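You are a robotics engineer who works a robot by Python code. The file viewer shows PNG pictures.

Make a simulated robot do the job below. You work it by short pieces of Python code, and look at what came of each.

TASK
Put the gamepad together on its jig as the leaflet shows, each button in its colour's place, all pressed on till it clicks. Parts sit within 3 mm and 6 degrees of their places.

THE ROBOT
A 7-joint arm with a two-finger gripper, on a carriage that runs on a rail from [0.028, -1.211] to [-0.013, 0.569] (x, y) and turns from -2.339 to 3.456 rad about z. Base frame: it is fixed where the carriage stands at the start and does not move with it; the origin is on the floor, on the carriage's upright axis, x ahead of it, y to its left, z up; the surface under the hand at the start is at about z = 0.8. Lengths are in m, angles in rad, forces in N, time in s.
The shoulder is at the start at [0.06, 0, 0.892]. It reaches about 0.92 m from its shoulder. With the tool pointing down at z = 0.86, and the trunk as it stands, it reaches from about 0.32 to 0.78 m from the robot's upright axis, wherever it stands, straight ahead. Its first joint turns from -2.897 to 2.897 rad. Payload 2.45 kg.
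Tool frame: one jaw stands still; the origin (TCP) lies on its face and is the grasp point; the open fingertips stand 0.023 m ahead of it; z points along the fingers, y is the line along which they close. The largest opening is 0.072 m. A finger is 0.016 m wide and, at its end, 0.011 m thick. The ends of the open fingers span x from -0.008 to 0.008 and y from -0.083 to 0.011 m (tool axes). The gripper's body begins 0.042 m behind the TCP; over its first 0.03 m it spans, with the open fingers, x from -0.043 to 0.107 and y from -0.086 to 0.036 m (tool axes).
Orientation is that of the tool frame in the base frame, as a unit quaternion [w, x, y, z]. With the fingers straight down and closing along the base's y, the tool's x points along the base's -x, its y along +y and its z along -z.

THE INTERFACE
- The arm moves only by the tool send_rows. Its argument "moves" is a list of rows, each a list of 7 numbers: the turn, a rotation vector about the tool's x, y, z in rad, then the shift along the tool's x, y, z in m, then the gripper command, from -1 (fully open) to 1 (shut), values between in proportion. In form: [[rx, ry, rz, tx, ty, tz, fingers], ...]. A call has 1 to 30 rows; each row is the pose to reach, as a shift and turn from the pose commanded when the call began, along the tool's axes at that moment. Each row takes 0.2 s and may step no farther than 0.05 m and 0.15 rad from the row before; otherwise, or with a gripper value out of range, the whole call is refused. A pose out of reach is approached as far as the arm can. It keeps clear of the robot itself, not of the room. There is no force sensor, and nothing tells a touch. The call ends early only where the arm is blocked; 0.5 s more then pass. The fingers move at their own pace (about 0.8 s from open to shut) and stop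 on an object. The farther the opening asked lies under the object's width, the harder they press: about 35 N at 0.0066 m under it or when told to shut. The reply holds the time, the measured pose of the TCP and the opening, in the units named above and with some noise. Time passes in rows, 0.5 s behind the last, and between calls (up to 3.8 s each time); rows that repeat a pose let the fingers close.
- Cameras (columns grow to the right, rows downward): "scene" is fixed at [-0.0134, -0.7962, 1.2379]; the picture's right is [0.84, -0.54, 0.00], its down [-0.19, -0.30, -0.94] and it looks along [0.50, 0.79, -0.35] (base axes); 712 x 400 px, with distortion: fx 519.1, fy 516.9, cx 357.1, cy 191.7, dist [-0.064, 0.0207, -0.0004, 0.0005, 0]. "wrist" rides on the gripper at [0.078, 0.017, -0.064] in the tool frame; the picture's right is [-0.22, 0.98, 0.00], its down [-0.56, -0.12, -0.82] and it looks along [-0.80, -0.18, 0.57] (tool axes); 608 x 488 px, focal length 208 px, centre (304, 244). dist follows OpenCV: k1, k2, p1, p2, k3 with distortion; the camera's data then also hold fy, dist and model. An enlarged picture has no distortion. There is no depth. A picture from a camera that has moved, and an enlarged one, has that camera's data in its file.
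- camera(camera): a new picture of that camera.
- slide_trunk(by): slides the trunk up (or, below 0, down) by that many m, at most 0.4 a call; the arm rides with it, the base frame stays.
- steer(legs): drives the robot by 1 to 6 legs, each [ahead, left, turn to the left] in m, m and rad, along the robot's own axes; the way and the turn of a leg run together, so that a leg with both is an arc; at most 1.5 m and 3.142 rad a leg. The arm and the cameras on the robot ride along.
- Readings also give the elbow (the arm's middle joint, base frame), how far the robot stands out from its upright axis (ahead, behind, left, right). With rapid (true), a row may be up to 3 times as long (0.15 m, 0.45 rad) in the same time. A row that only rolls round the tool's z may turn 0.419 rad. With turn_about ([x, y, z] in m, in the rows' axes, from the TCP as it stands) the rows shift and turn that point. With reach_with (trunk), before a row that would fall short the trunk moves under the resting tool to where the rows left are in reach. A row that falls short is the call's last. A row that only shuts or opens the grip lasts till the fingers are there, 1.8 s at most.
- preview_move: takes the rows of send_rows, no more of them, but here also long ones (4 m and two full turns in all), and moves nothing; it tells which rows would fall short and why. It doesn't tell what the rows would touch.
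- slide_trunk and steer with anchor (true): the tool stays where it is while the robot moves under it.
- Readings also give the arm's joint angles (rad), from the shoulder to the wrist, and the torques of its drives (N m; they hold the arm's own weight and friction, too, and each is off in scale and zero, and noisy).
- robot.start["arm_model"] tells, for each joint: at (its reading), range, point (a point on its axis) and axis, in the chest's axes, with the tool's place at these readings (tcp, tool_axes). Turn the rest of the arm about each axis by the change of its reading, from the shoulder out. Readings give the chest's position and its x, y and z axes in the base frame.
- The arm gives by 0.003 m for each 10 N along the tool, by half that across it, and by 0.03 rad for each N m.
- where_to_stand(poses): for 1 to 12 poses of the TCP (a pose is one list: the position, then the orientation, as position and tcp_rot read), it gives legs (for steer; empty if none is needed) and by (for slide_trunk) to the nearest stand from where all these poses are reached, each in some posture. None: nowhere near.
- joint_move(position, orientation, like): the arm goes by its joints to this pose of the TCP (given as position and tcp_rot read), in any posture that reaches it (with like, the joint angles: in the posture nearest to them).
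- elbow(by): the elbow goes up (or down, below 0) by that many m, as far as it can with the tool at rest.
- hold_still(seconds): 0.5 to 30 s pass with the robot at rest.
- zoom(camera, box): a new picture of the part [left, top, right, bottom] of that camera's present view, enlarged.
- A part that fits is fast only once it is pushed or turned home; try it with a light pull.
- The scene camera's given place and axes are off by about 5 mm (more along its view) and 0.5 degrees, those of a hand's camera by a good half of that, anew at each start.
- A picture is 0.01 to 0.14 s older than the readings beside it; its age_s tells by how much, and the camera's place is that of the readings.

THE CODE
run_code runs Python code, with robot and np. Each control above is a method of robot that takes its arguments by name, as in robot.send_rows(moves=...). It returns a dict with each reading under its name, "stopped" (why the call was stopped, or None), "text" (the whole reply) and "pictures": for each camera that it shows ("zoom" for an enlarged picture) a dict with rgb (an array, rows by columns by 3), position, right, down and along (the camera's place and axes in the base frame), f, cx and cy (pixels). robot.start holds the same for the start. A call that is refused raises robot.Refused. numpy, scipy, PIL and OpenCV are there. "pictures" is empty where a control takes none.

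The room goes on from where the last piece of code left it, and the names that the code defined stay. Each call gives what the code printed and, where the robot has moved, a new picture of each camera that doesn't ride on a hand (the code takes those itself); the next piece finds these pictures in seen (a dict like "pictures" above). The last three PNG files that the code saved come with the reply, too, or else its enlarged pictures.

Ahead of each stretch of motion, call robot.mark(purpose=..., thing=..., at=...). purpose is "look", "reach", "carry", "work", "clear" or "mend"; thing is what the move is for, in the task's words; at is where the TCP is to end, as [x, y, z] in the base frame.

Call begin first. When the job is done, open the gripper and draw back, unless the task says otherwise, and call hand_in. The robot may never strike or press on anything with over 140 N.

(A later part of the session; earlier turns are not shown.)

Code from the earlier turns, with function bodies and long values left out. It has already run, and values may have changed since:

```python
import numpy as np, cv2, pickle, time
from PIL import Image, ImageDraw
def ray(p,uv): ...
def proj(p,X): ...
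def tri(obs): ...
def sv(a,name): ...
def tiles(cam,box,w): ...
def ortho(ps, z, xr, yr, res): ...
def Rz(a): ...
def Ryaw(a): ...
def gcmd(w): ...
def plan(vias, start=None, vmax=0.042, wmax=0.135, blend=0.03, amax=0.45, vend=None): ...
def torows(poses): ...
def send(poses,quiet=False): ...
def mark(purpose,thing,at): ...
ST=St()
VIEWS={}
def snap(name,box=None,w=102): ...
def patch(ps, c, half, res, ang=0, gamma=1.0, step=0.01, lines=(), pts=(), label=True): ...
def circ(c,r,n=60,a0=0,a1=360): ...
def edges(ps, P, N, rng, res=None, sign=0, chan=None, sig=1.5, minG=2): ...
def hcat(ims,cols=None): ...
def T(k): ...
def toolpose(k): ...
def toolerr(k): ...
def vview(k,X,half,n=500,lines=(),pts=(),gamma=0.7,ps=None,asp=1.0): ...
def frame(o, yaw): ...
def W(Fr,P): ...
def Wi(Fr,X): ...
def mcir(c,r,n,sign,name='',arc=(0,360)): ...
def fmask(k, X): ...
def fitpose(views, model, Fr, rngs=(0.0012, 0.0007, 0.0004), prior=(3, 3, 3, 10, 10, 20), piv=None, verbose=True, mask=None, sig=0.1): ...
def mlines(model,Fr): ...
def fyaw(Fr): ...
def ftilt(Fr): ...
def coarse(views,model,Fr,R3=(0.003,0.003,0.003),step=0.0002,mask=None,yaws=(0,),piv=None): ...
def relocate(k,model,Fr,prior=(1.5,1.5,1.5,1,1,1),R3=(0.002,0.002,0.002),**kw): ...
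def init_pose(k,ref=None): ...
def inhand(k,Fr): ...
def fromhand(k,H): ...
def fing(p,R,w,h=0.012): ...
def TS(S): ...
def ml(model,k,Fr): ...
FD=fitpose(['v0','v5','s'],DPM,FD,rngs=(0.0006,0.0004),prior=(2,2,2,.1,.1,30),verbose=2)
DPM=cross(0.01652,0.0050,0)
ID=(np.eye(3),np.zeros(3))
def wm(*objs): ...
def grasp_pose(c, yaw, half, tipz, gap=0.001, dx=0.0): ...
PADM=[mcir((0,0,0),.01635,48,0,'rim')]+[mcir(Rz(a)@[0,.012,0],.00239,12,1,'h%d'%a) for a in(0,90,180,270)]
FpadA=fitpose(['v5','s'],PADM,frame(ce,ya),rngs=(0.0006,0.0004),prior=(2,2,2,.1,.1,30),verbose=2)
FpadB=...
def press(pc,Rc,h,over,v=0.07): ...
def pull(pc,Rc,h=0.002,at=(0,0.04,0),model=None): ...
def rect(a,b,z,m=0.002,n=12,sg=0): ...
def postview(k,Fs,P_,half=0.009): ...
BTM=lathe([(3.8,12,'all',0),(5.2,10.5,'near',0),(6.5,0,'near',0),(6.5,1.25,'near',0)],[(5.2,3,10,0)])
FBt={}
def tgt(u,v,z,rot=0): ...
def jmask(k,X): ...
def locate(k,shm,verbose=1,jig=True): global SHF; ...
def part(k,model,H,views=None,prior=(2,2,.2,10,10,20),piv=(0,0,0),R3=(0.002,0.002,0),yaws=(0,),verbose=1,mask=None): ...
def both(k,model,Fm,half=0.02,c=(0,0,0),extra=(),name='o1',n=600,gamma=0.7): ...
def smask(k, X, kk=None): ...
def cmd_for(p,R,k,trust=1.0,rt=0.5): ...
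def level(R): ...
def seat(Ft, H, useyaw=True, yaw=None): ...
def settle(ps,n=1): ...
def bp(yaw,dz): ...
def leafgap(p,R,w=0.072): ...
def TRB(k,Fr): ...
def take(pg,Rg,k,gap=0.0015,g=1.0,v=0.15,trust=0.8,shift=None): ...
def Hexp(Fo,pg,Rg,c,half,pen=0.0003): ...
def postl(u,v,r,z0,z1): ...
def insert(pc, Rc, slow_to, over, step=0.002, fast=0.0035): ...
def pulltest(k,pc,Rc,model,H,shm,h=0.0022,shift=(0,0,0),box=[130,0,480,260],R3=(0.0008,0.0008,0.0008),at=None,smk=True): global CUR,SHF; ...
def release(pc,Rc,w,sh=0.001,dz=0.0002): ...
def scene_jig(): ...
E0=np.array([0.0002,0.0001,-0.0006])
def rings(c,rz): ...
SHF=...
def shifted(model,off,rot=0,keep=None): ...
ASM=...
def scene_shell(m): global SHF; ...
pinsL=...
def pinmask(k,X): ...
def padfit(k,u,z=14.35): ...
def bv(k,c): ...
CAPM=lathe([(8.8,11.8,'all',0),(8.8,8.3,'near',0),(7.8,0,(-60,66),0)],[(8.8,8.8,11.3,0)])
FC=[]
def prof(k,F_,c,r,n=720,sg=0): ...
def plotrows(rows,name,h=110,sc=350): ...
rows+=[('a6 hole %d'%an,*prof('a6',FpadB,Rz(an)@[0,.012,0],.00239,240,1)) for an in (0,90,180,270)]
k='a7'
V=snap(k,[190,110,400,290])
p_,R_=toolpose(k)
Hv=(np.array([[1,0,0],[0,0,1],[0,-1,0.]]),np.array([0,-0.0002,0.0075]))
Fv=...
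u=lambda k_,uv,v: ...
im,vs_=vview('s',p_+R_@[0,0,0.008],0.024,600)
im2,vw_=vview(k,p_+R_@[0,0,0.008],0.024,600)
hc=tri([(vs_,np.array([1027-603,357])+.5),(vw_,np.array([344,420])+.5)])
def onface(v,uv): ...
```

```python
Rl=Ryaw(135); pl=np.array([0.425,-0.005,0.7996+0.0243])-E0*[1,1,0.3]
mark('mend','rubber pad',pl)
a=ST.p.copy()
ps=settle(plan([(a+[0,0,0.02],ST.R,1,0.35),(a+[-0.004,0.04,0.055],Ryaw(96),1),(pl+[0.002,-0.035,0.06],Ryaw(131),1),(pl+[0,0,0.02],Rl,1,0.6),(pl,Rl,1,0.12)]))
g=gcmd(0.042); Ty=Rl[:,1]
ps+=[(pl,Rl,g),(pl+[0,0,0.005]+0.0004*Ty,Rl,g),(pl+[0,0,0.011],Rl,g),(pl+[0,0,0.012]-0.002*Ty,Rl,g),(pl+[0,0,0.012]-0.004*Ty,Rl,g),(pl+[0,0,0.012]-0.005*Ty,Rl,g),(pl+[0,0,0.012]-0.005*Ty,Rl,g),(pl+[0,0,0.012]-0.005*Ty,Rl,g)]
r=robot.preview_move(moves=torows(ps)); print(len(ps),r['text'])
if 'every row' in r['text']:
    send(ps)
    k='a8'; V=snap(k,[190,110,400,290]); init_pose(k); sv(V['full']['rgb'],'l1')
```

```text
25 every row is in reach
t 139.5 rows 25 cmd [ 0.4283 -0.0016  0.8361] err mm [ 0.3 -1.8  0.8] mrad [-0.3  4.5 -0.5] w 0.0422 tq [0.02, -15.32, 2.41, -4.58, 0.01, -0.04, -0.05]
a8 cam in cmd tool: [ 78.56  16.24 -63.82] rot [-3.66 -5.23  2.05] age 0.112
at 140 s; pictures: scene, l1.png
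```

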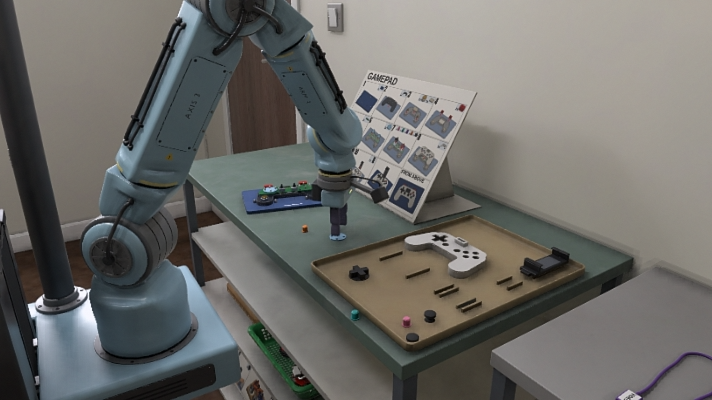

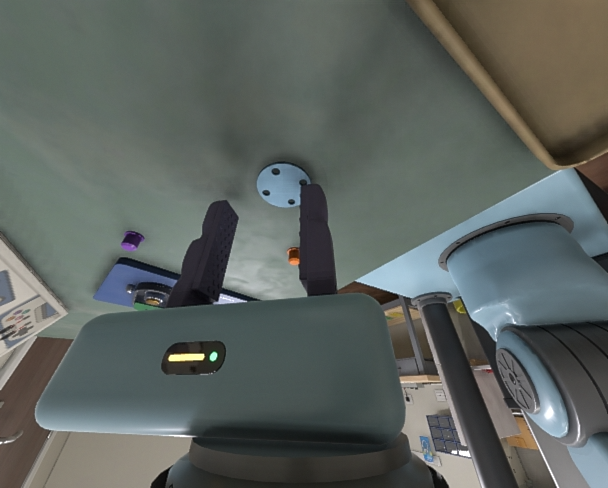

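```python
import inspect
print(ST.p,ST.g, fyaw((ST.R@np.diag([-1,1,-1]),ST.p)))
V=snap('a9',[80,80,480,340])
Image.fromarray(V['full']['rgb']).resize((1216,976),Image.LANCZOS).save('o1.png')
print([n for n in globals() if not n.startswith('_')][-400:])
```

```text
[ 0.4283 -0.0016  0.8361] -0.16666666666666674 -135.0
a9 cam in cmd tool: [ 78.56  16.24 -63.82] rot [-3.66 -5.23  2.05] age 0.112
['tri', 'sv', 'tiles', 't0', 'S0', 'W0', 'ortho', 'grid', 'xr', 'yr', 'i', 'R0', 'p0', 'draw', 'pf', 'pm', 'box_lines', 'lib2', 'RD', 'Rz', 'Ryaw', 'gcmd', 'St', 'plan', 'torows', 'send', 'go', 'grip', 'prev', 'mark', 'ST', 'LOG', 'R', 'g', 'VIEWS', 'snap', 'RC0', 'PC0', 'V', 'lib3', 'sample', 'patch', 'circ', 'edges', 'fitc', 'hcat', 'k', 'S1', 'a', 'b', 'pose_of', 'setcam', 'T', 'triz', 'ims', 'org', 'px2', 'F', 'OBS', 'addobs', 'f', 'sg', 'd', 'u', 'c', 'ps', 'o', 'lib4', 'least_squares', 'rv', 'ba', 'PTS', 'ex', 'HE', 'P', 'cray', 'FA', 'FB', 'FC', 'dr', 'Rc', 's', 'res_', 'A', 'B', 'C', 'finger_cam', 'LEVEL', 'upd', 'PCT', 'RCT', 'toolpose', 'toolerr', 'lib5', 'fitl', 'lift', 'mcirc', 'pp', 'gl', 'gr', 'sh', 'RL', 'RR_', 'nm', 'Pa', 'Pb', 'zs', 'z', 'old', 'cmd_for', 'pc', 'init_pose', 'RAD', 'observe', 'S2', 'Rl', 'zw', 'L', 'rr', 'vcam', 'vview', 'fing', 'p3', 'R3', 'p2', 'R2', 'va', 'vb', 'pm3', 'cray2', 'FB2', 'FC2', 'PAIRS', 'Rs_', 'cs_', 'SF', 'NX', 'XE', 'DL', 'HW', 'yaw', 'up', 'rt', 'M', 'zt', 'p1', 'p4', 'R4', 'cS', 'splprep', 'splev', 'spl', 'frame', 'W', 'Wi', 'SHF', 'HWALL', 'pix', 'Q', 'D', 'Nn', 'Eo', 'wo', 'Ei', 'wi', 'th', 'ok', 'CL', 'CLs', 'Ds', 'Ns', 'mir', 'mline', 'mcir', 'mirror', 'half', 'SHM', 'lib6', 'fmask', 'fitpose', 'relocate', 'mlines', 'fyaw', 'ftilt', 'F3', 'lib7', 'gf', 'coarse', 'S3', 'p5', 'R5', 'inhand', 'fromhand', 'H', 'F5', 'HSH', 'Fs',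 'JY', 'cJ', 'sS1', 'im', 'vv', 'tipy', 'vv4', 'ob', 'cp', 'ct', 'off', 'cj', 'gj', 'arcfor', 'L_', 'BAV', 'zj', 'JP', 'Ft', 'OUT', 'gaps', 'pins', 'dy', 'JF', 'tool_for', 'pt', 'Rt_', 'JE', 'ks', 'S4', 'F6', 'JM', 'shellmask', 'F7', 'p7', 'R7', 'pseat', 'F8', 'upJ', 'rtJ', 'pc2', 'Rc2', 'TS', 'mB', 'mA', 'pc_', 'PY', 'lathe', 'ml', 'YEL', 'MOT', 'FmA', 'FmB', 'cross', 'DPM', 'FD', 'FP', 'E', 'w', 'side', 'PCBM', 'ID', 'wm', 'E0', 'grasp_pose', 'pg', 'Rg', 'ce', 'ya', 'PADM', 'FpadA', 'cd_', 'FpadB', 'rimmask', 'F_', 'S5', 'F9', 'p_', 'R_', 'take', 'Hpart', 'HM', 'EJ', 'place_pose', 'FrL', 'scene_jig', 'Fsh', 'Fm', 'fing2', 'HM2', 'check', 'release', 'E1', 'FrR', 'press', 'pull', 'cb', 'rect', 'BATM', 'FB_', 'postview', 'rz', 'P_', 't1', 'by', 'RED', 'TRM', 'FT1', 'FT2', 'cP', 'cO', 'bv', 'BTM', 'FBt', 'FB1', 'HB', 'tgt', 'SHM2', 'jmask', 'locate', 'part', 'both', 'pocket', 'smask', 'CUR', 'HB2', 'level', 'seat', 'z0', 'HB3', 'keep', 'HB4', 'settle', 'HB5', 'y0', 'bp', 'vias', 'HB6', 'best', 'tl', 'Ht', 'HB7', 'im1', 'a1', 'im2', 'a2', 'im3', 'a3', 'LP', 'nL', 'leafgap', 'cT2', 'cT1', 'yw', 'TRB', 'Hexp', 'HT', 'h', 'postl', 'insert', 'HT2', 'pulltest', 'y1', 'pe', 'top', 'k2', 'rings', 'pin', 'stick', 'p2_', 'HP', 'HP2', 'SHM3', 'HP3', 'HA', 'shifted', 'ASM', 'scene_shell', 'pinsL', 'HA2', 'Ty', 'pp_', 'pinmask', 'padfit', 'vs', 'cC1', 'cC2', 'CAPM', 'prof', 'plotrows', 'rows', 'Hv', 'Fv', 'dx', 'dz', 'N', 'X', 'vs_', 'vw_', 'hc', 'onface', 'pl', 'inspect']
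at 140 s; pictures: o1.png
```

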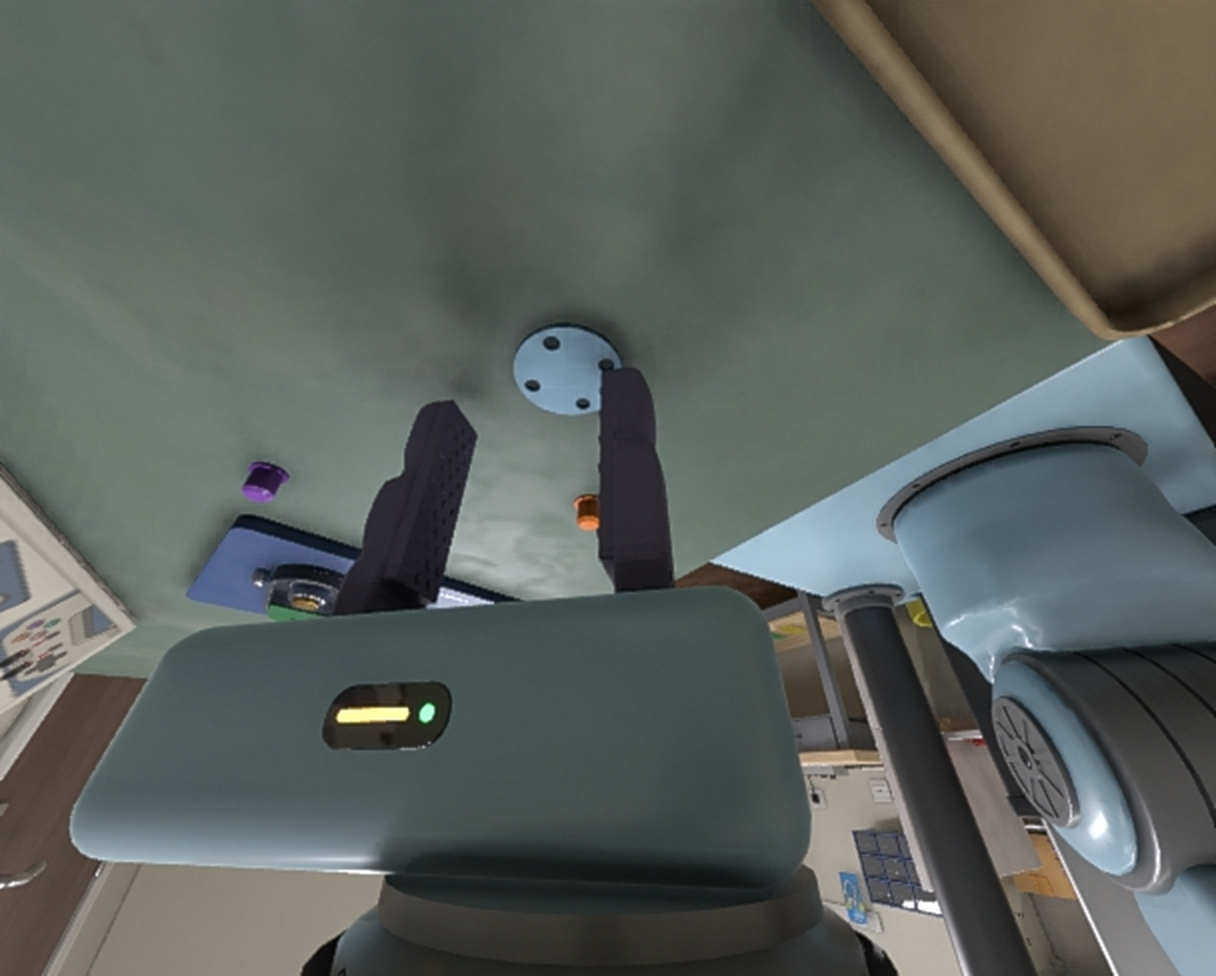

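```python
for e in PADM: print(e[3],e[2],e[0].mean(0)*1e3,np.ptp(e[0],axis=0)*1e3)
init_pose('a9'); print(toolerr('a9'),E0)
relocate('a9',wm((BTM,FBt['orange']),(BTM,FBt['purple'])),ID,prior=(1,1,.7,.5,.5,1),R3=(0.002,0.002,0.0006))
print(toolerr('a9'))
p,R=toolpose('a9')
Fb=frame((0.435,0.005,0.8018),135)
Fb=coarse(['a9'],PADM,Fb,(0.006,0.006,0),yaws=np.arange(-20,21,3))
Fb=fitpose(['a9'],PADM,Fb,rngs=(0.0008,0.0005,0.0004),prior=(2,2,.05,.1,.1,100),verbose=2)
print(Fb[1],fyaw(Fb),inhand('a9',Fb)[1]*1e3)
sv(hcat([vview('a9',Fb[1],0.024,700,ml(PADM,'a9',Fb))[0],vview('a9',FBt['orange'][1]+[0,0,.006],0.012,350,ml(BTM,'a9',FBt['orange']))[0],vview('a9',FBt['purple'][1]+[0,0,.006],0.012,350,ml(BTM,'a9',FBt['purple']))[0]]),'o1')
```

```text
rim 0 [-0. -0.  0.] [32.7 32.7  0. ]
h0 1 [-0. 12.  0.] [4.78 4.78 0.  ]
h90 1 [-12.   0.   0.] [4.78 4.78 0.  ]
h180 1 [ -0. -12.   0.] [4.78 4.78 0.  ]
h270 1 [12. -0.  0.] [4.78 4.78 0.  ]
(array([0.614 , 0.5435, 0.0901]), array([ 1.1099,  6.2915, -2.0525])) [ 0.0002  0.0001 -0.0006]
coarse score 0.83 [ 0.  -0.6  0.4] 0
d [-0.07  0.13 -0.02 -0.09  0.24 -0.64] sd [0.18 0.21 0.13 0.49 0.48 0.9 ] n 168 inl 0.70
(array([ 0.6533,  0.995 , -0.2974]), array([ 1.2013,  6.0504, -1.4107]))
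coarse score 0.54 [3.  0.6 0. ] 4
d [ 0.09  0.06  0.    0.   -0.   29.38] sd [0.06 0.08 0.05 0.1  0.1  6.66] n 81 inl 0.98
   a9 rim 38 / 38 med 0.06 inl 0.97
   a9 h0 12 / 12 med 0.01 inl 0.92
   a9 h90 7 / 7 med 0.01 inl 1.00
   a9 h180 12 / 12 med 0.02 inl 1.00
   a9 h270 12 / 12 med 0.01 inl 1.00
[0.4367 0.0077 0.8018] 140.68346918725118 [ -0.1941 -11.3918  33.9413]
at 140 s; pictures: none, as the robot has not moved
```

View /o1.png

```text
The path /o1.png does not exist. Please provide a valid path.
```

```python
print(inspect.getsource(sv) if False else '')
import os; print(os.getcwd())
im=hcat([vview('a9',Fb[1],0.024,700,ml(PADM,'a9',Fb))[0],vview('a9',FBt['orange'][1]+[0,0,.006],0.012,350,ml(BTM,'a9',FBt['orange']))[0],vview('a9',FBt['purple'][1]+[0,0,.006],0.012,350,ml(BTM,'a9',FBt['purple']))[0]])
print(type(im)); sv(im,'o2'); print(os.listdir('.')[:30])
```

```text
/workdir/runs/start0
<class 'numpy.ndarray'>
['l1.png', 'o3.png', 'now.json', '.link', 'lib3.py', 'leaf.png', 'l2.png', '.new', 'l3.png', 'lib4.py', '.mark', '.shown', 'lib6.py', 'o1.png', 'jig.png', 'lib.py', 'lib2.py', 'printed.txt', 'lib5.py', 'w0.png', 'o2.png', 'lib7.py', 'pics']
at 140 s; pictures: none, as the robot has not moved
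```

```python
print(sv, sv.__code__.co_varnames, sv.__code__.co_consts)
s_=open('lib.py').read(); i=s_.find('def sv'); print(s_[i:i+400])
Image.fromarray(im.astype(np.uint8)).save('o1.png')
```

```text
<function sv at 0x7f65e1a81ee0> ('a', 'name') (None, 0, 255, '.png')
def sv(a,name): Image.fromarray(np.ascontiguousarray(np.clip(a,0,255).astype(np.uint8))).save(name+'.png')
at 140 s; pictures: none, as the robot has not moved
```

View /workdir/runs/start0/o1.png

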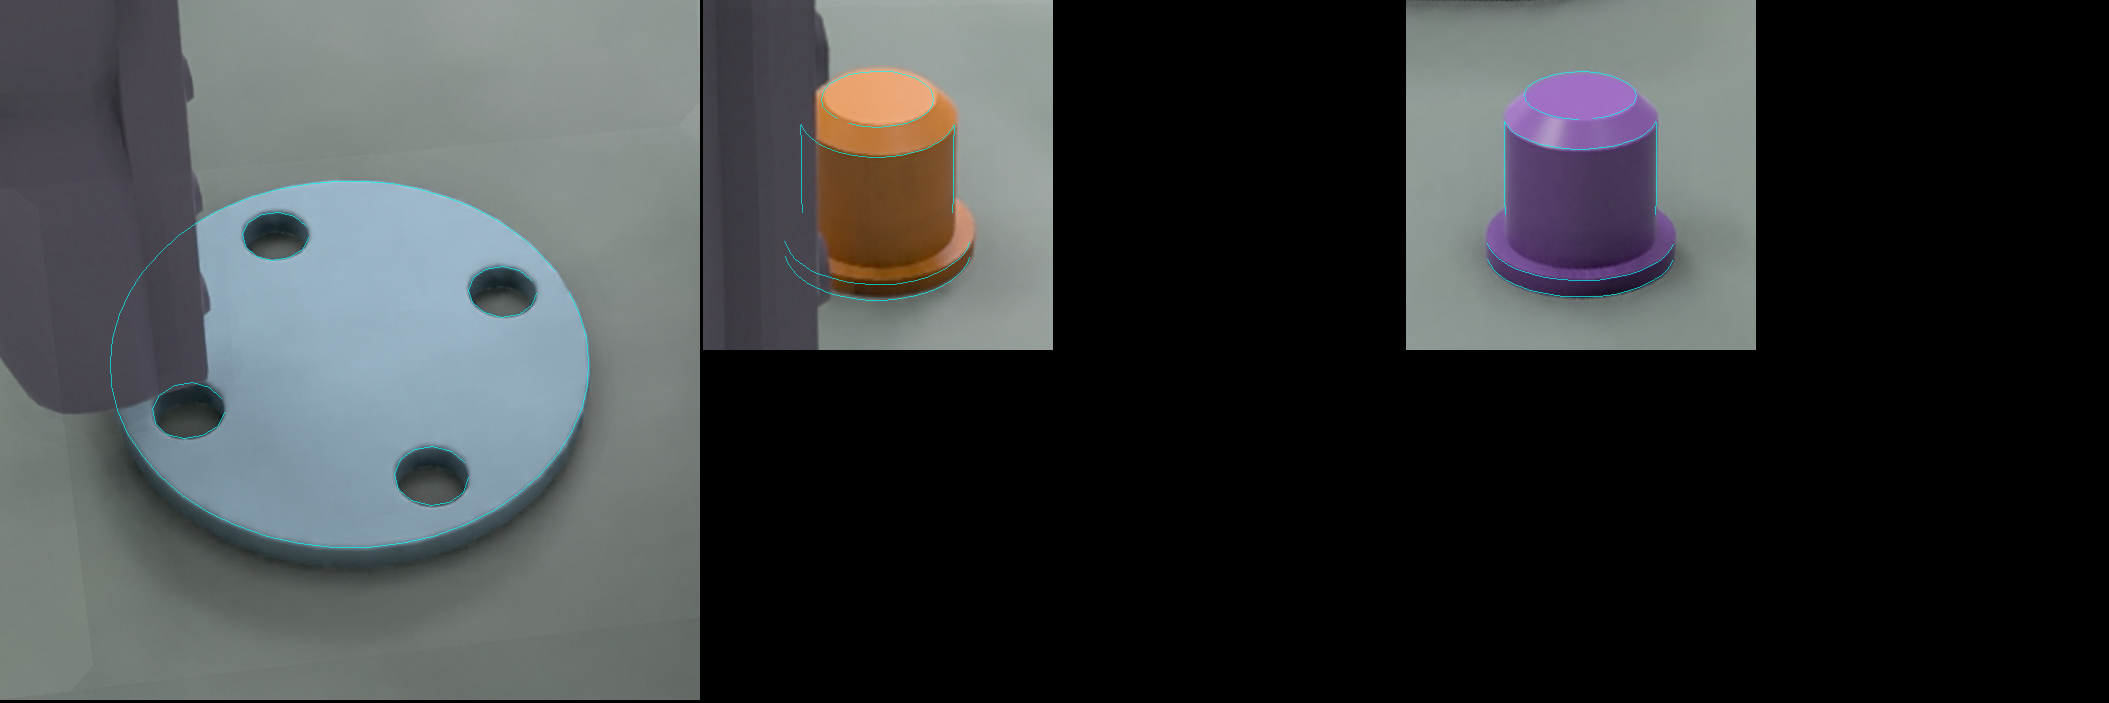

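```python
pg,Rg=grasp_pose(Fb[1],140.7,0.01635,0.7996+0.0002,gap=0.002)
mark('mend','rubber pad',pg)
take(pg,Rg,'a9',gap=0.002,g=gcmd(0.0290))
HA3=Hexp(Fb,pg,Rg,Fb[1],0.01635); print(HA3[1]*1e3)
snap('a10',[100,100,420,300]); init_pose('a10')
relocate('a10',wm((BTM,FBt['purple'])),ID,prior=(1,1,.7,.5,.5,1),R3=(0.002,0.002,0.0006)); print(toolerr('a10'))
Fm=fromhand('a10',HA3); Fm=fitpose(['a10'],PADM,coarse(['a10'],PADM,Fm,(0.002,0.002,0)),rngs=(0.0006,0.0004),prior=(2,2,.5,30,30,50),verbose=2)
print(Fm[1],fyaw(Fm),ftilt(Fm),inhand('a10',Fm)[1]*1e3)
sv(vview('a10',Fm[1],0.028,800,ml(PADM,'a10',Fm))[0],'o1')
```

```text
t 141.6 rows 7 cmd [ 0.4261 -0.0054  0.8232] err mm [ 0.2 -1.5 -0.5] mrad [ 0.   0.  -0.7] w 0.0318 tq [-0.3, -15.33, 2.4, -3.6, -0.04, -0.34, 0.02]
[ -0.     -16.05    20.9962]
a10 cam in cmd tool: [ 79.88  17.38 -64.64] rot [-0.37 -0.13 -1.87] age 0.114
coarse score 0.43 [ 0.6 -0.2  0.2] 0
d [-0.07 -0.08 -0.04 -0.01  0.    0.01] sd [0.26 0.79 0.39 0.5  0.5  0.98] n 45 inl 0.71
(array([ 0.4662, -1.0733,  0.4133]), array([-0.1924,  0.3321,  1.8641]))
coarse score 0.99 [0.  0.4 0. ] 0
d [-0.03 -0.03 -0.01  2.64  1.64 -0.59] sd [0.18 0.34 0.39 8.06 9.38 7.92] n 76 inl 0.97
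   a10 rim 32 / 32 med 0.01 inl 1.00
   a10 h0 12 / 12 med 0.03 inl 1.00
   a10 h90 8 / 8 med 0.04 inl 0.88
   a10 h180 12 / 12 med 0.02 inl 1.00
   a10 h270 12 / 12 med 0.02 inl 0.92
[0.4364 0.0062 0.8026] 140.8369796622345 [ 3.4 -0.2] [ -0.3678 -16.0156  21.01  ]
at 142 s; pictures: scene, o1.png
```

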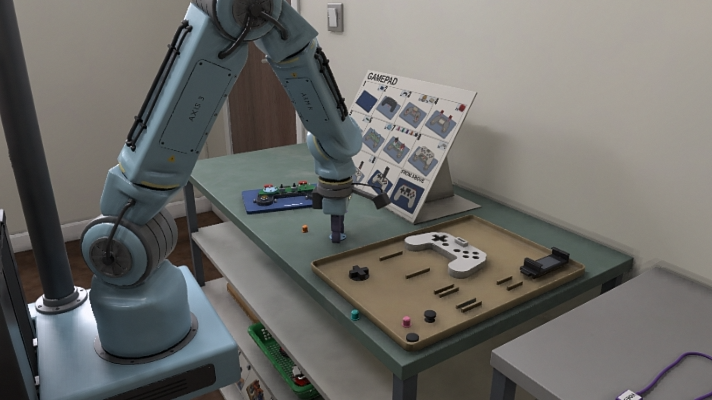

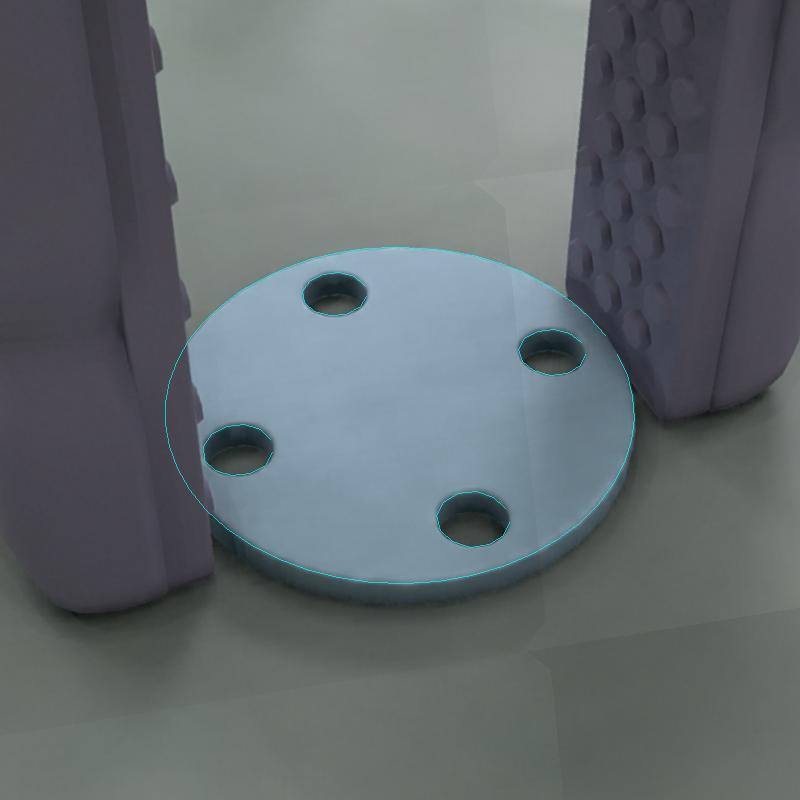

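```python
HA3=inhand('a10',Fm); HA3=(HA3[0],HA3[1]*[1,1,0]+[0,0,0.0210])
scene_shell(ASM)
Ft=tgt(41,42,25.0,90); pc,Rc=seat(Ft,HA3); pc=pc-E0
print(pc,leafgap(pc,Rc,0.032), np.degrees(np.arctan2(Rc[1,1],Rc[0,1]))-90)
g=ST.g
ps=settle(plan([(ST.p+[0,0.004,0.05],ST.R,g,0.7),(pc+[-0.003,-0.01,0.022],Rc,g),(pc,Rc,g,0.3)],blend=0.02))
r=robot.preview_move(moves=torows(ps)); print(len(ps),r['text'][:200])
if 'every row' in r['text']:
    mark('carry','rubber pad',pc); send(ps)
    snap('a11',[130,0,480,260]); CUR='a11'; locate('a11',ASM,0)
    Fm=part('a11',PADM,HA3,views=['a11','s'],prior=(2,2,1,30,30,30),mask=smask)
    both('a11',PADM,Fm,0.026,n=700)
```

```text
coarse score 0.80 [-0.2  0.   0. ] 0
shell [-0.2943  0.4426  0.5472] 74.76898234696631
[0.4828 0.2396 0.8546] 0.04484981757737923 -195.18042154358287
12 every row is in reach
t 144.5 rows 12 cmd [0.4828 0.2396 0.8546] err mm [ 0.2 -0.8  0.6] mrad [-4.5 -3.4  0.1] w 0.0318 tq [-0.3, -22.28, 4.85, -5.36, 0.16, -0.01, -0.07]
a11 cam in cmd tool: [ 80.03  15.64 -64.89] rot [-2.25  0.98 -2.17] age 0.1
coarse score 0.59 [0.8 0.2 1.2] 0
coarse score 0.70 [ 0.2 -0.2  0. ] 0
err (array([ 1.3041,  0.357 , -0.585 ]), array([-3.1413,  0.1169,  2.0422])) shell [-0.2177  0.2907  0.5469] 74.67
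coarse score 0.87 [0. 0. 0.] 0
d [-0.    0.1  -0.11  3.58 -2.54 -2.04] sd [0.09 0.1  0.11 6.31 7.42 7.32] n 113 inl 0.80
part in shell [41.7227 42.6958 24.857 ] yaw 90.10 tilt [5.5 2.3] in hand [ -0.4727 -16.0133  21.1083] was [ -0.3678 -16.0156  21.    ] tip [42.2719 26.679  23.0162]
at 144 s; pictures: scene, o1.png
```

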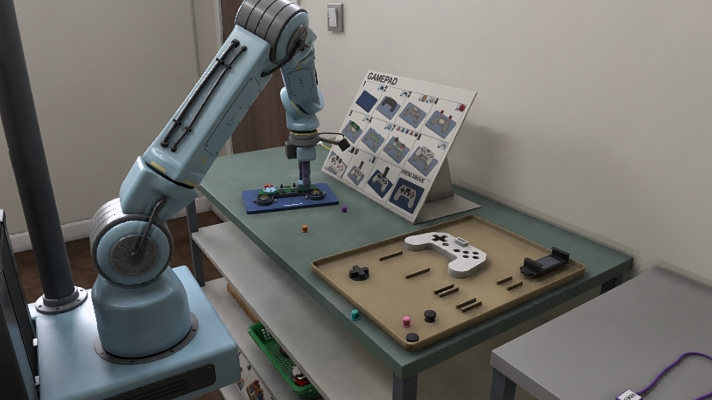

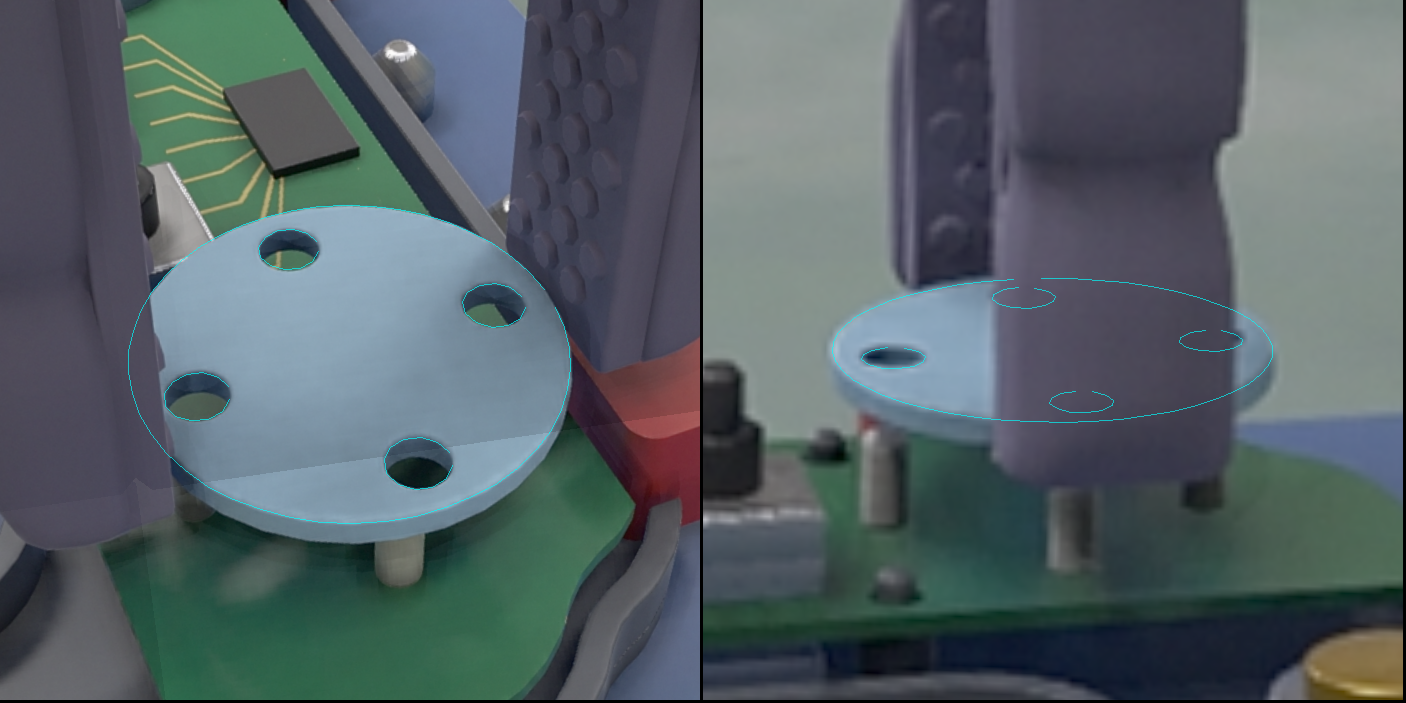

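```python
def pinlines(u0=41,r=1.85,z0=12.2,z1=19.8):
    L=[]
    for du,dv in((0,12),(12,0),(0,-12),(-12,0)):
        for z in(z0,z1):
            t=np.linspace(0,2*np.pi,30); L.append(W(SHF,np.c_[u0+du+r*np.cos(t),42+dv+r*np.sin(t),z+0*t]*1e-3))
    return L
sv(hcat([vview(q,tgt(41,42,15)[1],0.02,800,pinlines())[0] for q in('a11','s')]),'o1')
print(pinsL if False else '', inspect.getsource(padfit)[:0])
```

```text
at 144 s; pictures: o1.png
```

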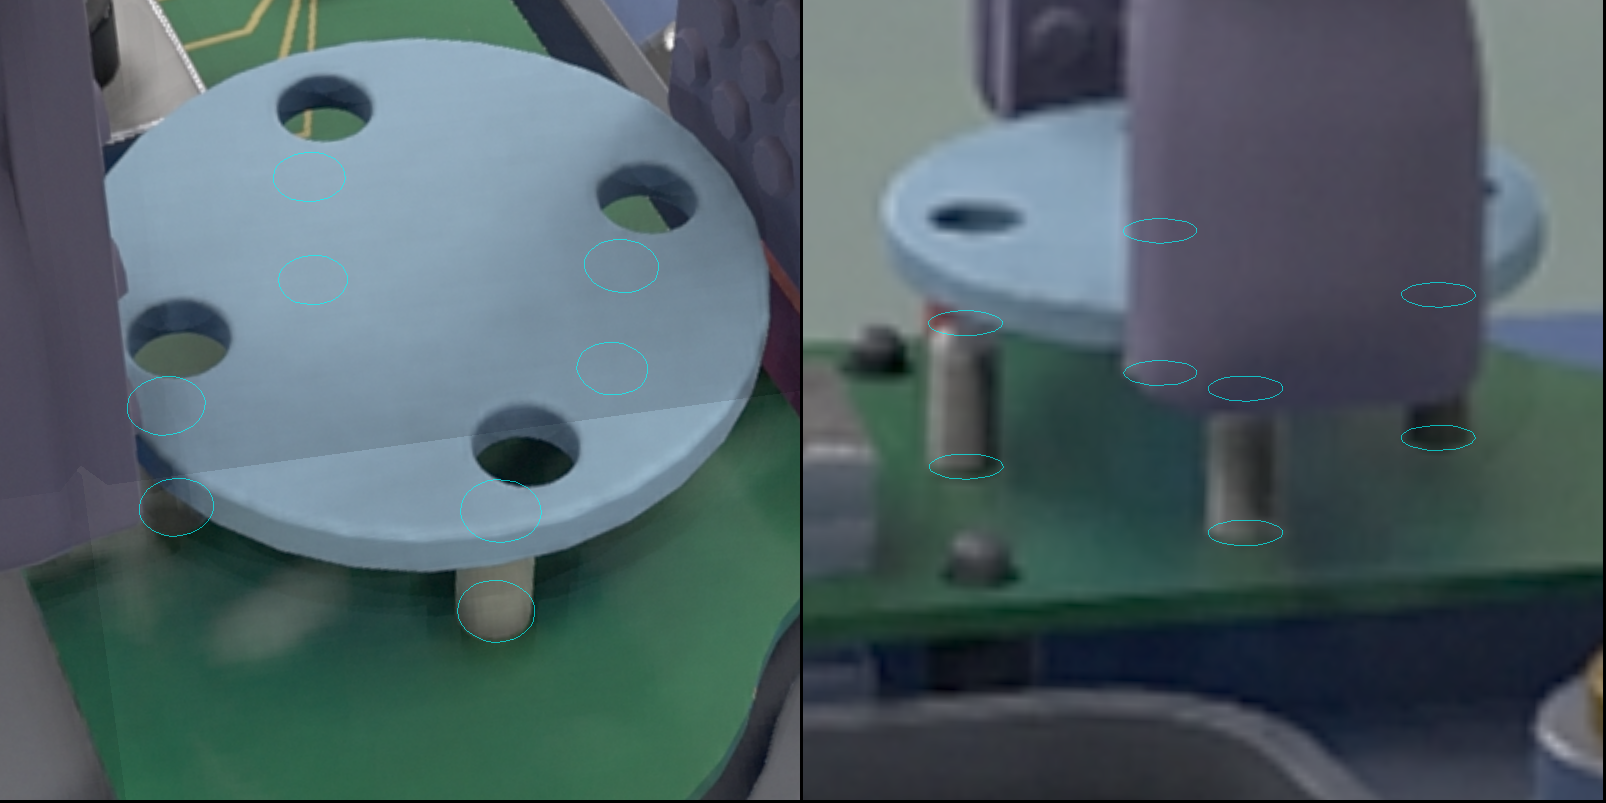

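```python
d=tgt(41,42,18.5)[1]-Fm[1]; pc=ST.p+d; Rc=ST.R; g=ST.g
mark('carry','rubber pad',pc)
send([(pc+[0,0,z],Rc,g) for z in (0.0052,0.0038,0.0024,0.0011,0,0)])
snap('a12',[130,0,480,260]); CUR='a12'; locate('a12',ASM,0)
Fm=part('a12',PADM,HA3,views=['a12','s'],prior=(2,2,1,30,30,30),mask=smask)
both('a12',PADM,Fm,0.026,n=700)
```

```text
t 145.7 rows 6 cmd [0.4819 0.2391 0.8483] err mm [ 1.  -0.2 -0.9] mrad [-4.5 -3.4  0.1] w 0.0318 tq [0.21, -22.47, 4.95, -5.01, 0.17, -0.15, -0.03]
a12 cam in cmd tool: [ 80.02  16.81 -64.45] rot [-1.4   1.42 -2.58] age 0.117
coarse score 0.55 [ 1.  -0.8  0.2] 0
coarse score 0.70 [0. 0. 0.] 0
err (array([ 0.9623,  0.4651, -0.072 ]), array([-2.3706, -0.0975,  1.5019])) shell [-0.192   0.2426  0.5468] 74.69
coarse score 0.80 [0. 0. 0.] 0
d [ 0.06  0.26 -0.32  2.66 -4.22 -0.49] sd [0.09 0.08 0.1  5.89 6.86 7.31] n 111 inl 0.91
part in shell [40.4889 42.1217 18.8151] yaw 90.14 tilt [ 4.6 -0.2] in hand [ -0.6242 -16.0721  21.3184] was [ -0.3678 -16.0156  21.    ] tip [41.1749 26.0481 17.172 ]
at 146 s; pictures: scene, o1.png
```

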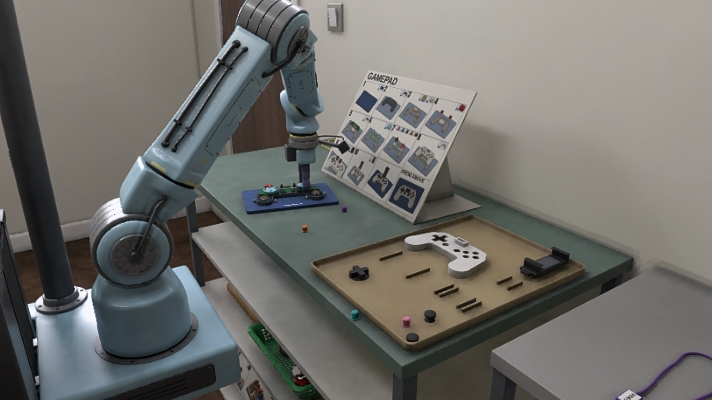

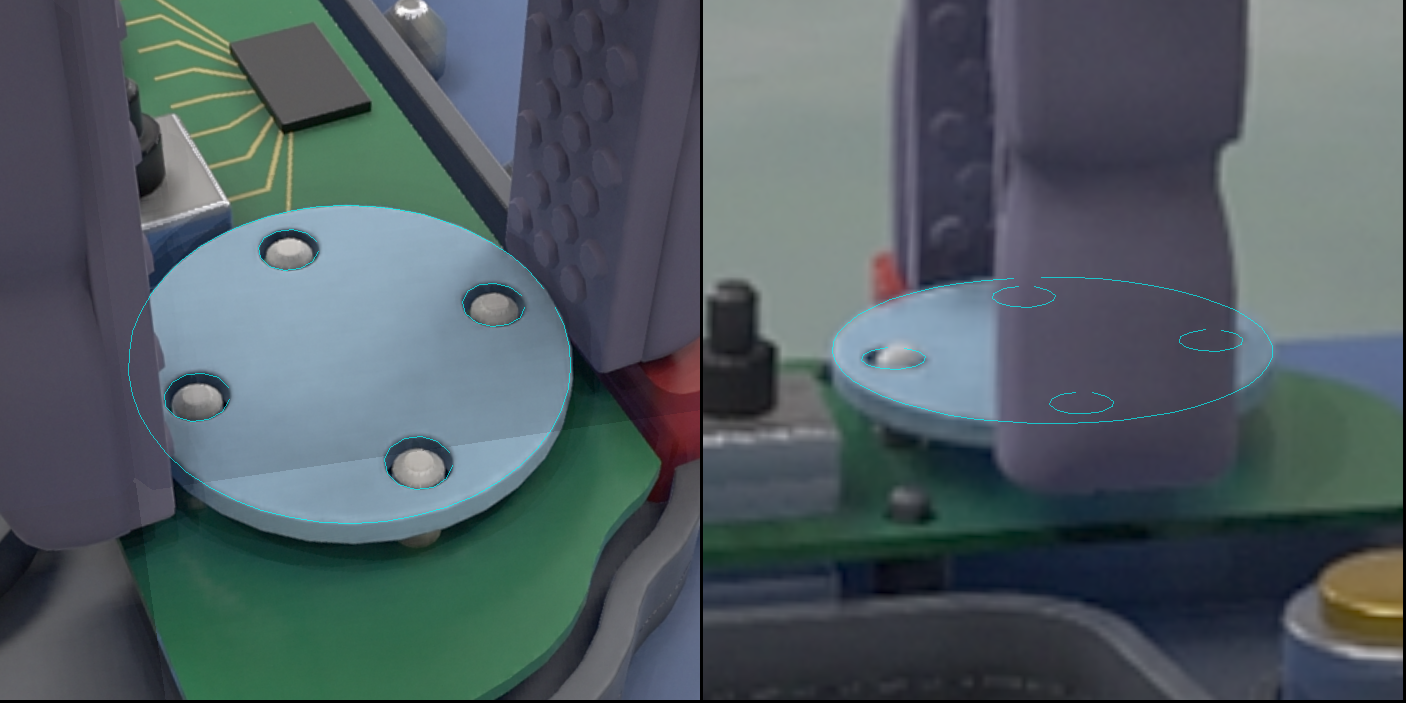

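```python
Rc=ST.R; g=ST.g; p0_=ST.p.copy()
p1=p0_+[0,0,-0.0008]
ptip=W(SHF,np.array([41.17,26.05,17.17])*1e-3)   # measured place of the fixed tip's inner edge
pcen=p0_+(tgt(41,42+5.5,14.6+0.45)[1]-ptip)      # fixed tip just touching the pad's middle
mark('work','rubber pad',pcen)
ps=[(p1,Rc,g),(p1+0.0005*Rc[:,1],Rc,gcmd(0.039)),(p1+0.001*Rc[:,1],Rc,gcmd(0.039))]
ps+=plan([(p1+0.001*Rc[:,1]+[0,0,0.008],Rc,gcmd(0.039),0.2),(pcen+[0,0,0.0085],Rc,gcmd(0.039),0.3),(pcen+[0,0,0.0072],Rc,gcmd(0.039),0.2)],start=ps[-1],blend=0.003)
send(settle(ps))
snap('a13',[130,0,480,260]); CUR='a13'; locate('a13',ASM,0)
Fb=padfit('a13',41); Fa=padfit('a13',-41)
sv(hcat([vview(q,tgt(41,42,15)[1],0.022,800,ml(PADM,q,Fb))[0] for q in('a13','s')]),'o1')
```

```text
t 147.6 rows 8 cmd [0.4874 0.2598 0.8533] err mm [-0.1 -0.6  0.4] mrad [-2.2 -1.7  0.1] w 0.039 tq [0.63, -22.78, 4.4, -5.24, 0.0, -0.13, 0.04]
a13 cam in cmd tool: [ 78.68  16.07 -64.66] rot [-1.48  1.16 -0.04] age 0.119
coarse score 0.69 [0.4 1.4 0.8] 0
coarse score 0.79 [0.  0.2 0. ] 0
err (array([ 0.3703, -0.5381, -0.4388]), array([-1.2342,  0.349 ,  0.6952])) shell [-0.2643  0.3282  0.5508] 74.67
coarse score 0.90 [-0.   0.2  0.4] 0
d [-0.06 -0.01 -0.09  2.78 -0.64  0.89] sd [0.07 0.07 0.07 5.43 5.52 8.67] n 147 inl 0.78
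pad [40.9432 42.1864 14.6617] yaw 0.05 [-1.4 -2.6] tip [40.7386 46.3271 21.8802]
coarse score 0.82 [-0.  -0.2  0.4] 0
d [-0.04  0.12 -0.11  6.83 -3.64 -3.68] sd [ 0.08  0.11  0.06  4.34  5.24 10.32] n 116 inl 0.84
pad [-41.0381  41.9242  14.6431] yaw -0.21 [-5.4 -5.7] tip [40.7386 46.3271 21.8802]
at 148 s; pictures: scene, o1.png
```

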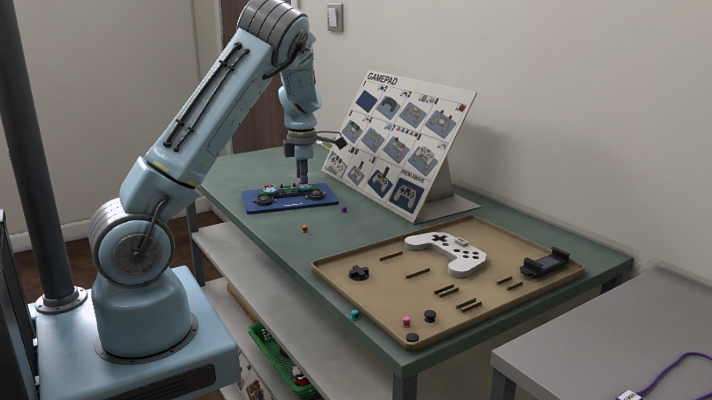

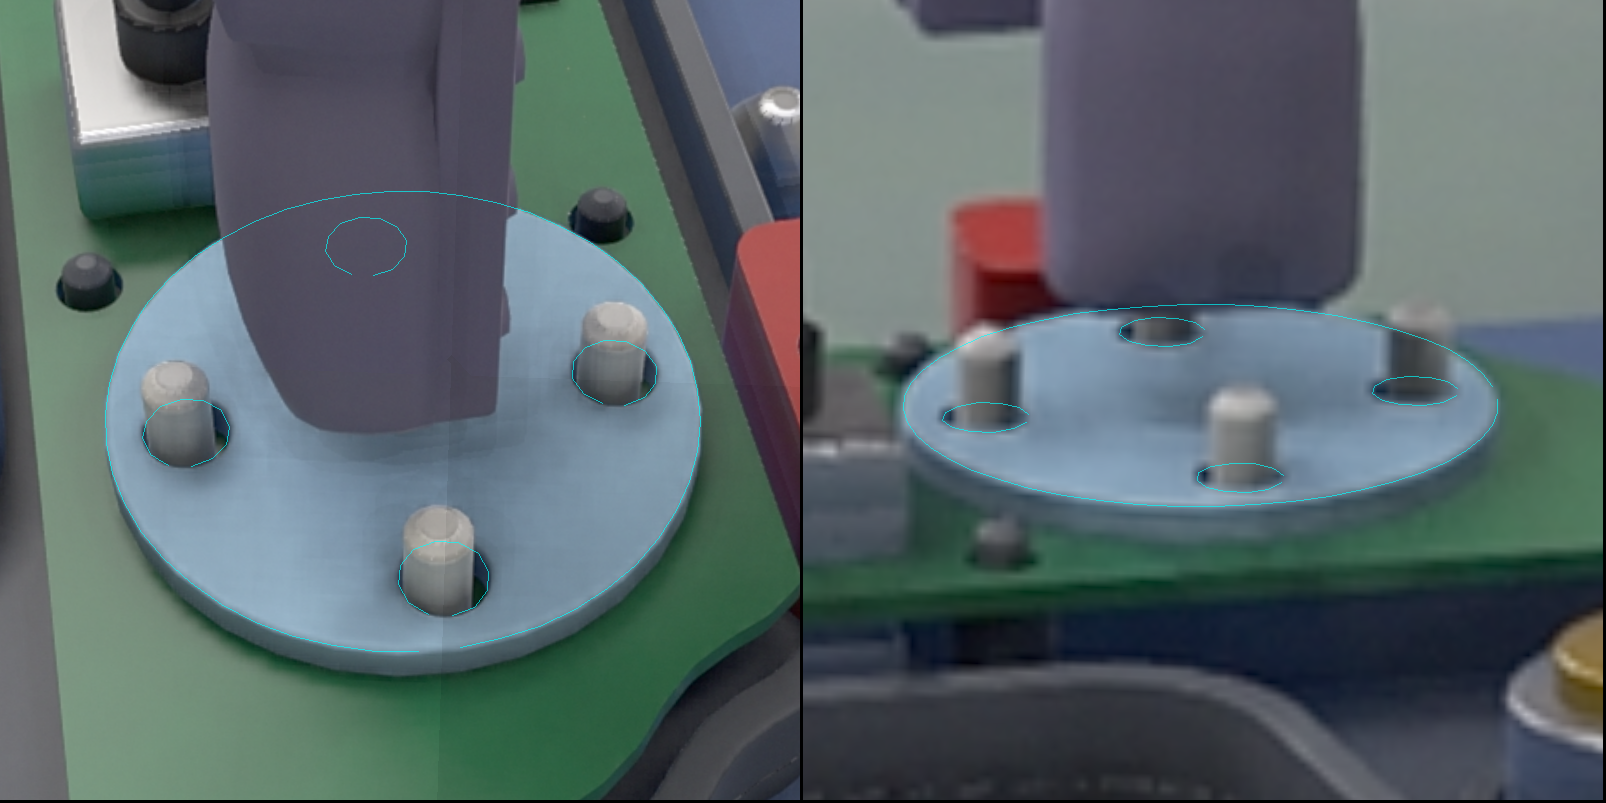

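```python
pc=ST.p+(tgt(41,47.2,15.05)[1]-tgt(40.74,46.33,21.88)[1]); Rc=ST.R
mark('work','rubber pad',pc)
insert(pc,Rc,0.0005,0.008,step=0.0025)
mark('clear','rubber pad',pc+[0,0,0.014])
send([(pc+[0,0,z],Rc,ST.g) for z in (-0.003,0.004,0.011,0.014,0.014)])
snap('a14',[130,0,480,260]); CUR='a14'; locate('a14',ASM,0)
Fb=padfit('a14',41); Fa=padfit('a14',-41)
sv(hcat([vview(q,tgt(41,42,15)[1],0.022,800,ml(PADM,q,Fb))[0] for q in('a14','s')]),'o1')
```

```text
t 149.2 rows 7 cmd [0.4879 0.2606 0.8385] err mm [ 0.8 -1.2  7.5] mrad [-0.5 -4.   0.1] w 0.039 tq [-1.24, -12.78, 1.85, -1.79, 0.06, -0.64, 0.05]
t 150.3 rows 5 cmd [0.4879 0.2606 0.8605] err mm [-0.6 -1.1 -0.5] mrad [-2.   0.3  2.1] w 0.039 tq [0.28, -22.24, 4.77, -5.39, 0.11, -0.04, -0.03]
a14 cam in cmd tool: [ 77.47  15.74 -64.99] rot [-0.71  1.24 -0.5 ] age 0.121
coarse score 0.71 [-0.2  1.8  2. ] 0
coarse score 0.84 [0. 0. 0.] 0
err (array([-0.0261, -0.3158, -1.1417]), array([-1.2664, -0.3214,  1.0526])) shell [-0.262   0.3435  0.5578] 74.67
coarse score 0.89 [-0.  -0.   0.4] 0
d [-0.05  0.02 -0.07  5.34 -0.    2.79] sd [0.06 0.06 0.05 4.1  5.07 7.89] n 168 inl 0.83
pad [40.95   42.021  14.6759] yaw 0.16 [-1.5 -5.3] tip [40.5754 47.2929 28.3395]
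coarse score 0.84 [-0.  -0.2  0.4] 0
d [-0.03  0.12 -0.09  7.12 -3.23 -2.62] sd [0.08 0.09 0.06 4.37 5.32 9.22] n 127 inl 0.85
pad [-41.0342  41.9213  14.6555] yaw -0.15 [-5.1 -6.1] tip [40.5754 47.2929 28.3395]
at 150 s; pictures: scene, o1.png
```

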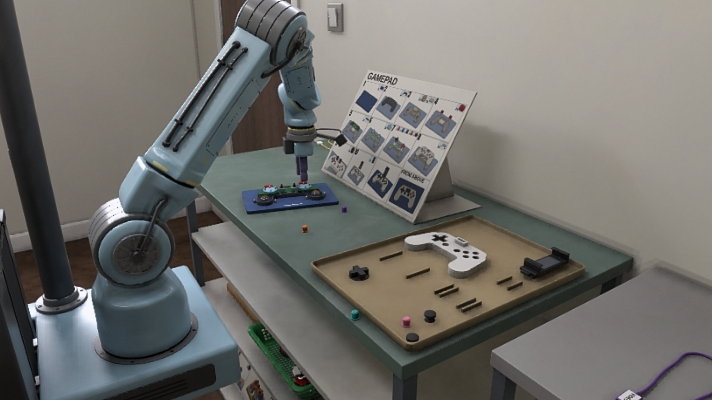

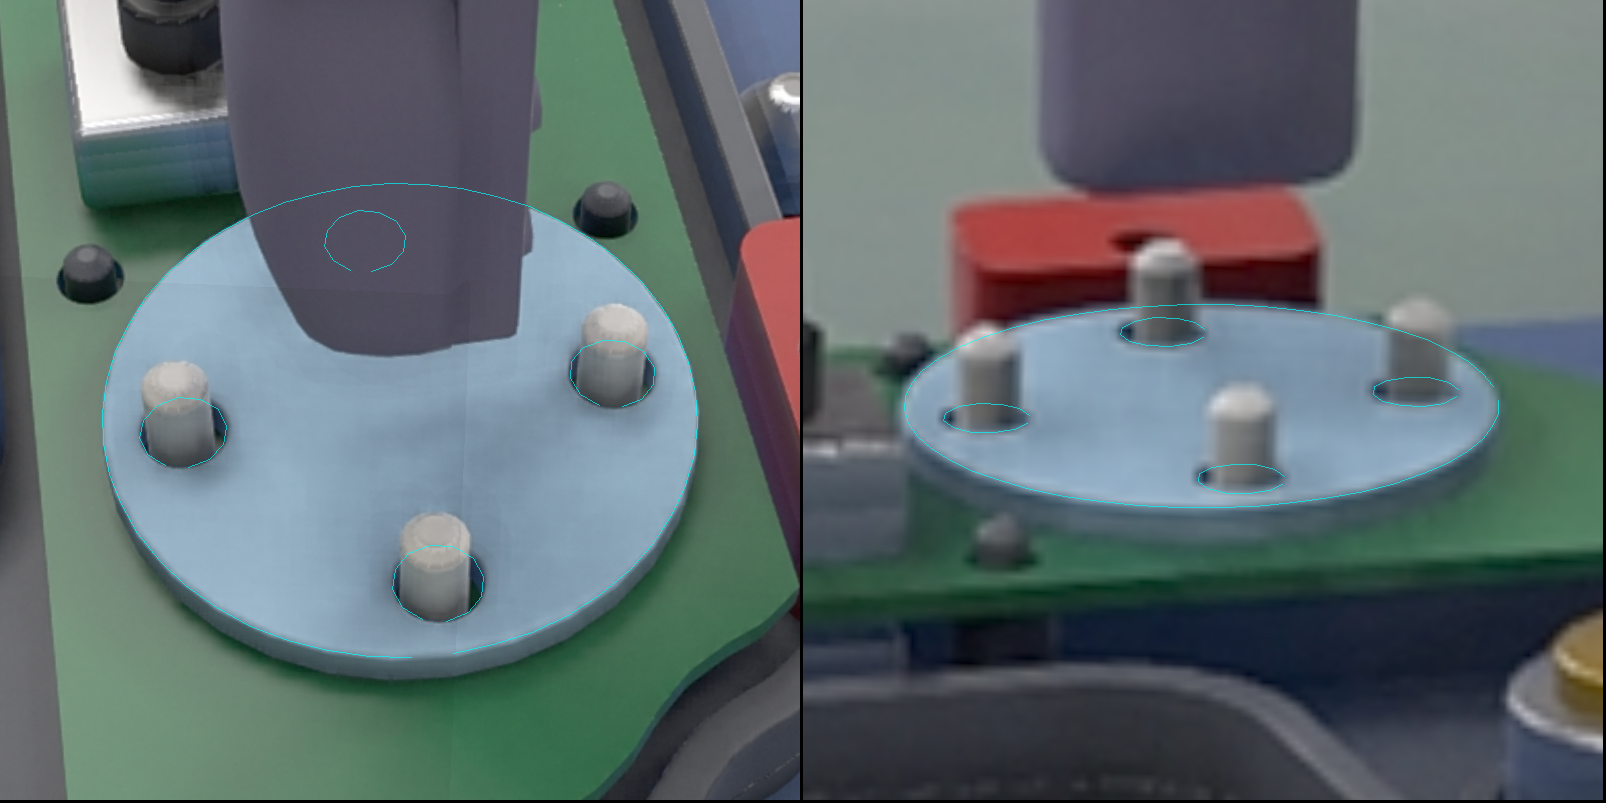

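```python
def scene_at(X,w=119):
    u=proj(VIEWS['s']['full'],np.array(X,float)); h=w*400/712
    l=min(max(u[0]-w/2,0),712-w); t=min(max(u[1]-h/2,0),400-h)
    return robot.zoom(camera='scene',box=[l,t,l+w,t+h])['pictures']['zoom']
print(VIEWS['s'].keys())
VIEWS['s']['tiles']=[scene_at([0.36,-0.30,0.81]),scene_at([0.33,-0.25,0.81]),scene_at([0.39,-0.15,0.81]),scene_at([0.45,0.09,0.81])]
L=[]
for c in('pink','teal'): L+=ml(BTM,'s',FBt[c])
for f in FC: L+=ml(CAPM,'s',f)
a=vview('s',np.array([0.36,-0.30,0.81]),0.04,600,L,asp=1.9)[0]
b=hcat([vview('s',FBt[c][1]+[0,0,.006],0.014,300,ml(BTM,'s',FBt[c]))[0] for c in('orange','purple')]+[vview('s',FD[1],0.025,300,ml(DPM,'s',FD))[0]])
sv(a,'o1'); sv(b,'o2')
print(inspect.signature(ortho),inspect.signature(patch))
```

```text
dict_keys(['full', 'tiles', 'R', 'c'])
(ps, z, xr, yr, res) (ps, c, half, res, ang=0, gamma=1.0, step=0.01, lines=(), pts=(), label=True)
at 150 s; pictures: o1.png, o2.png
```

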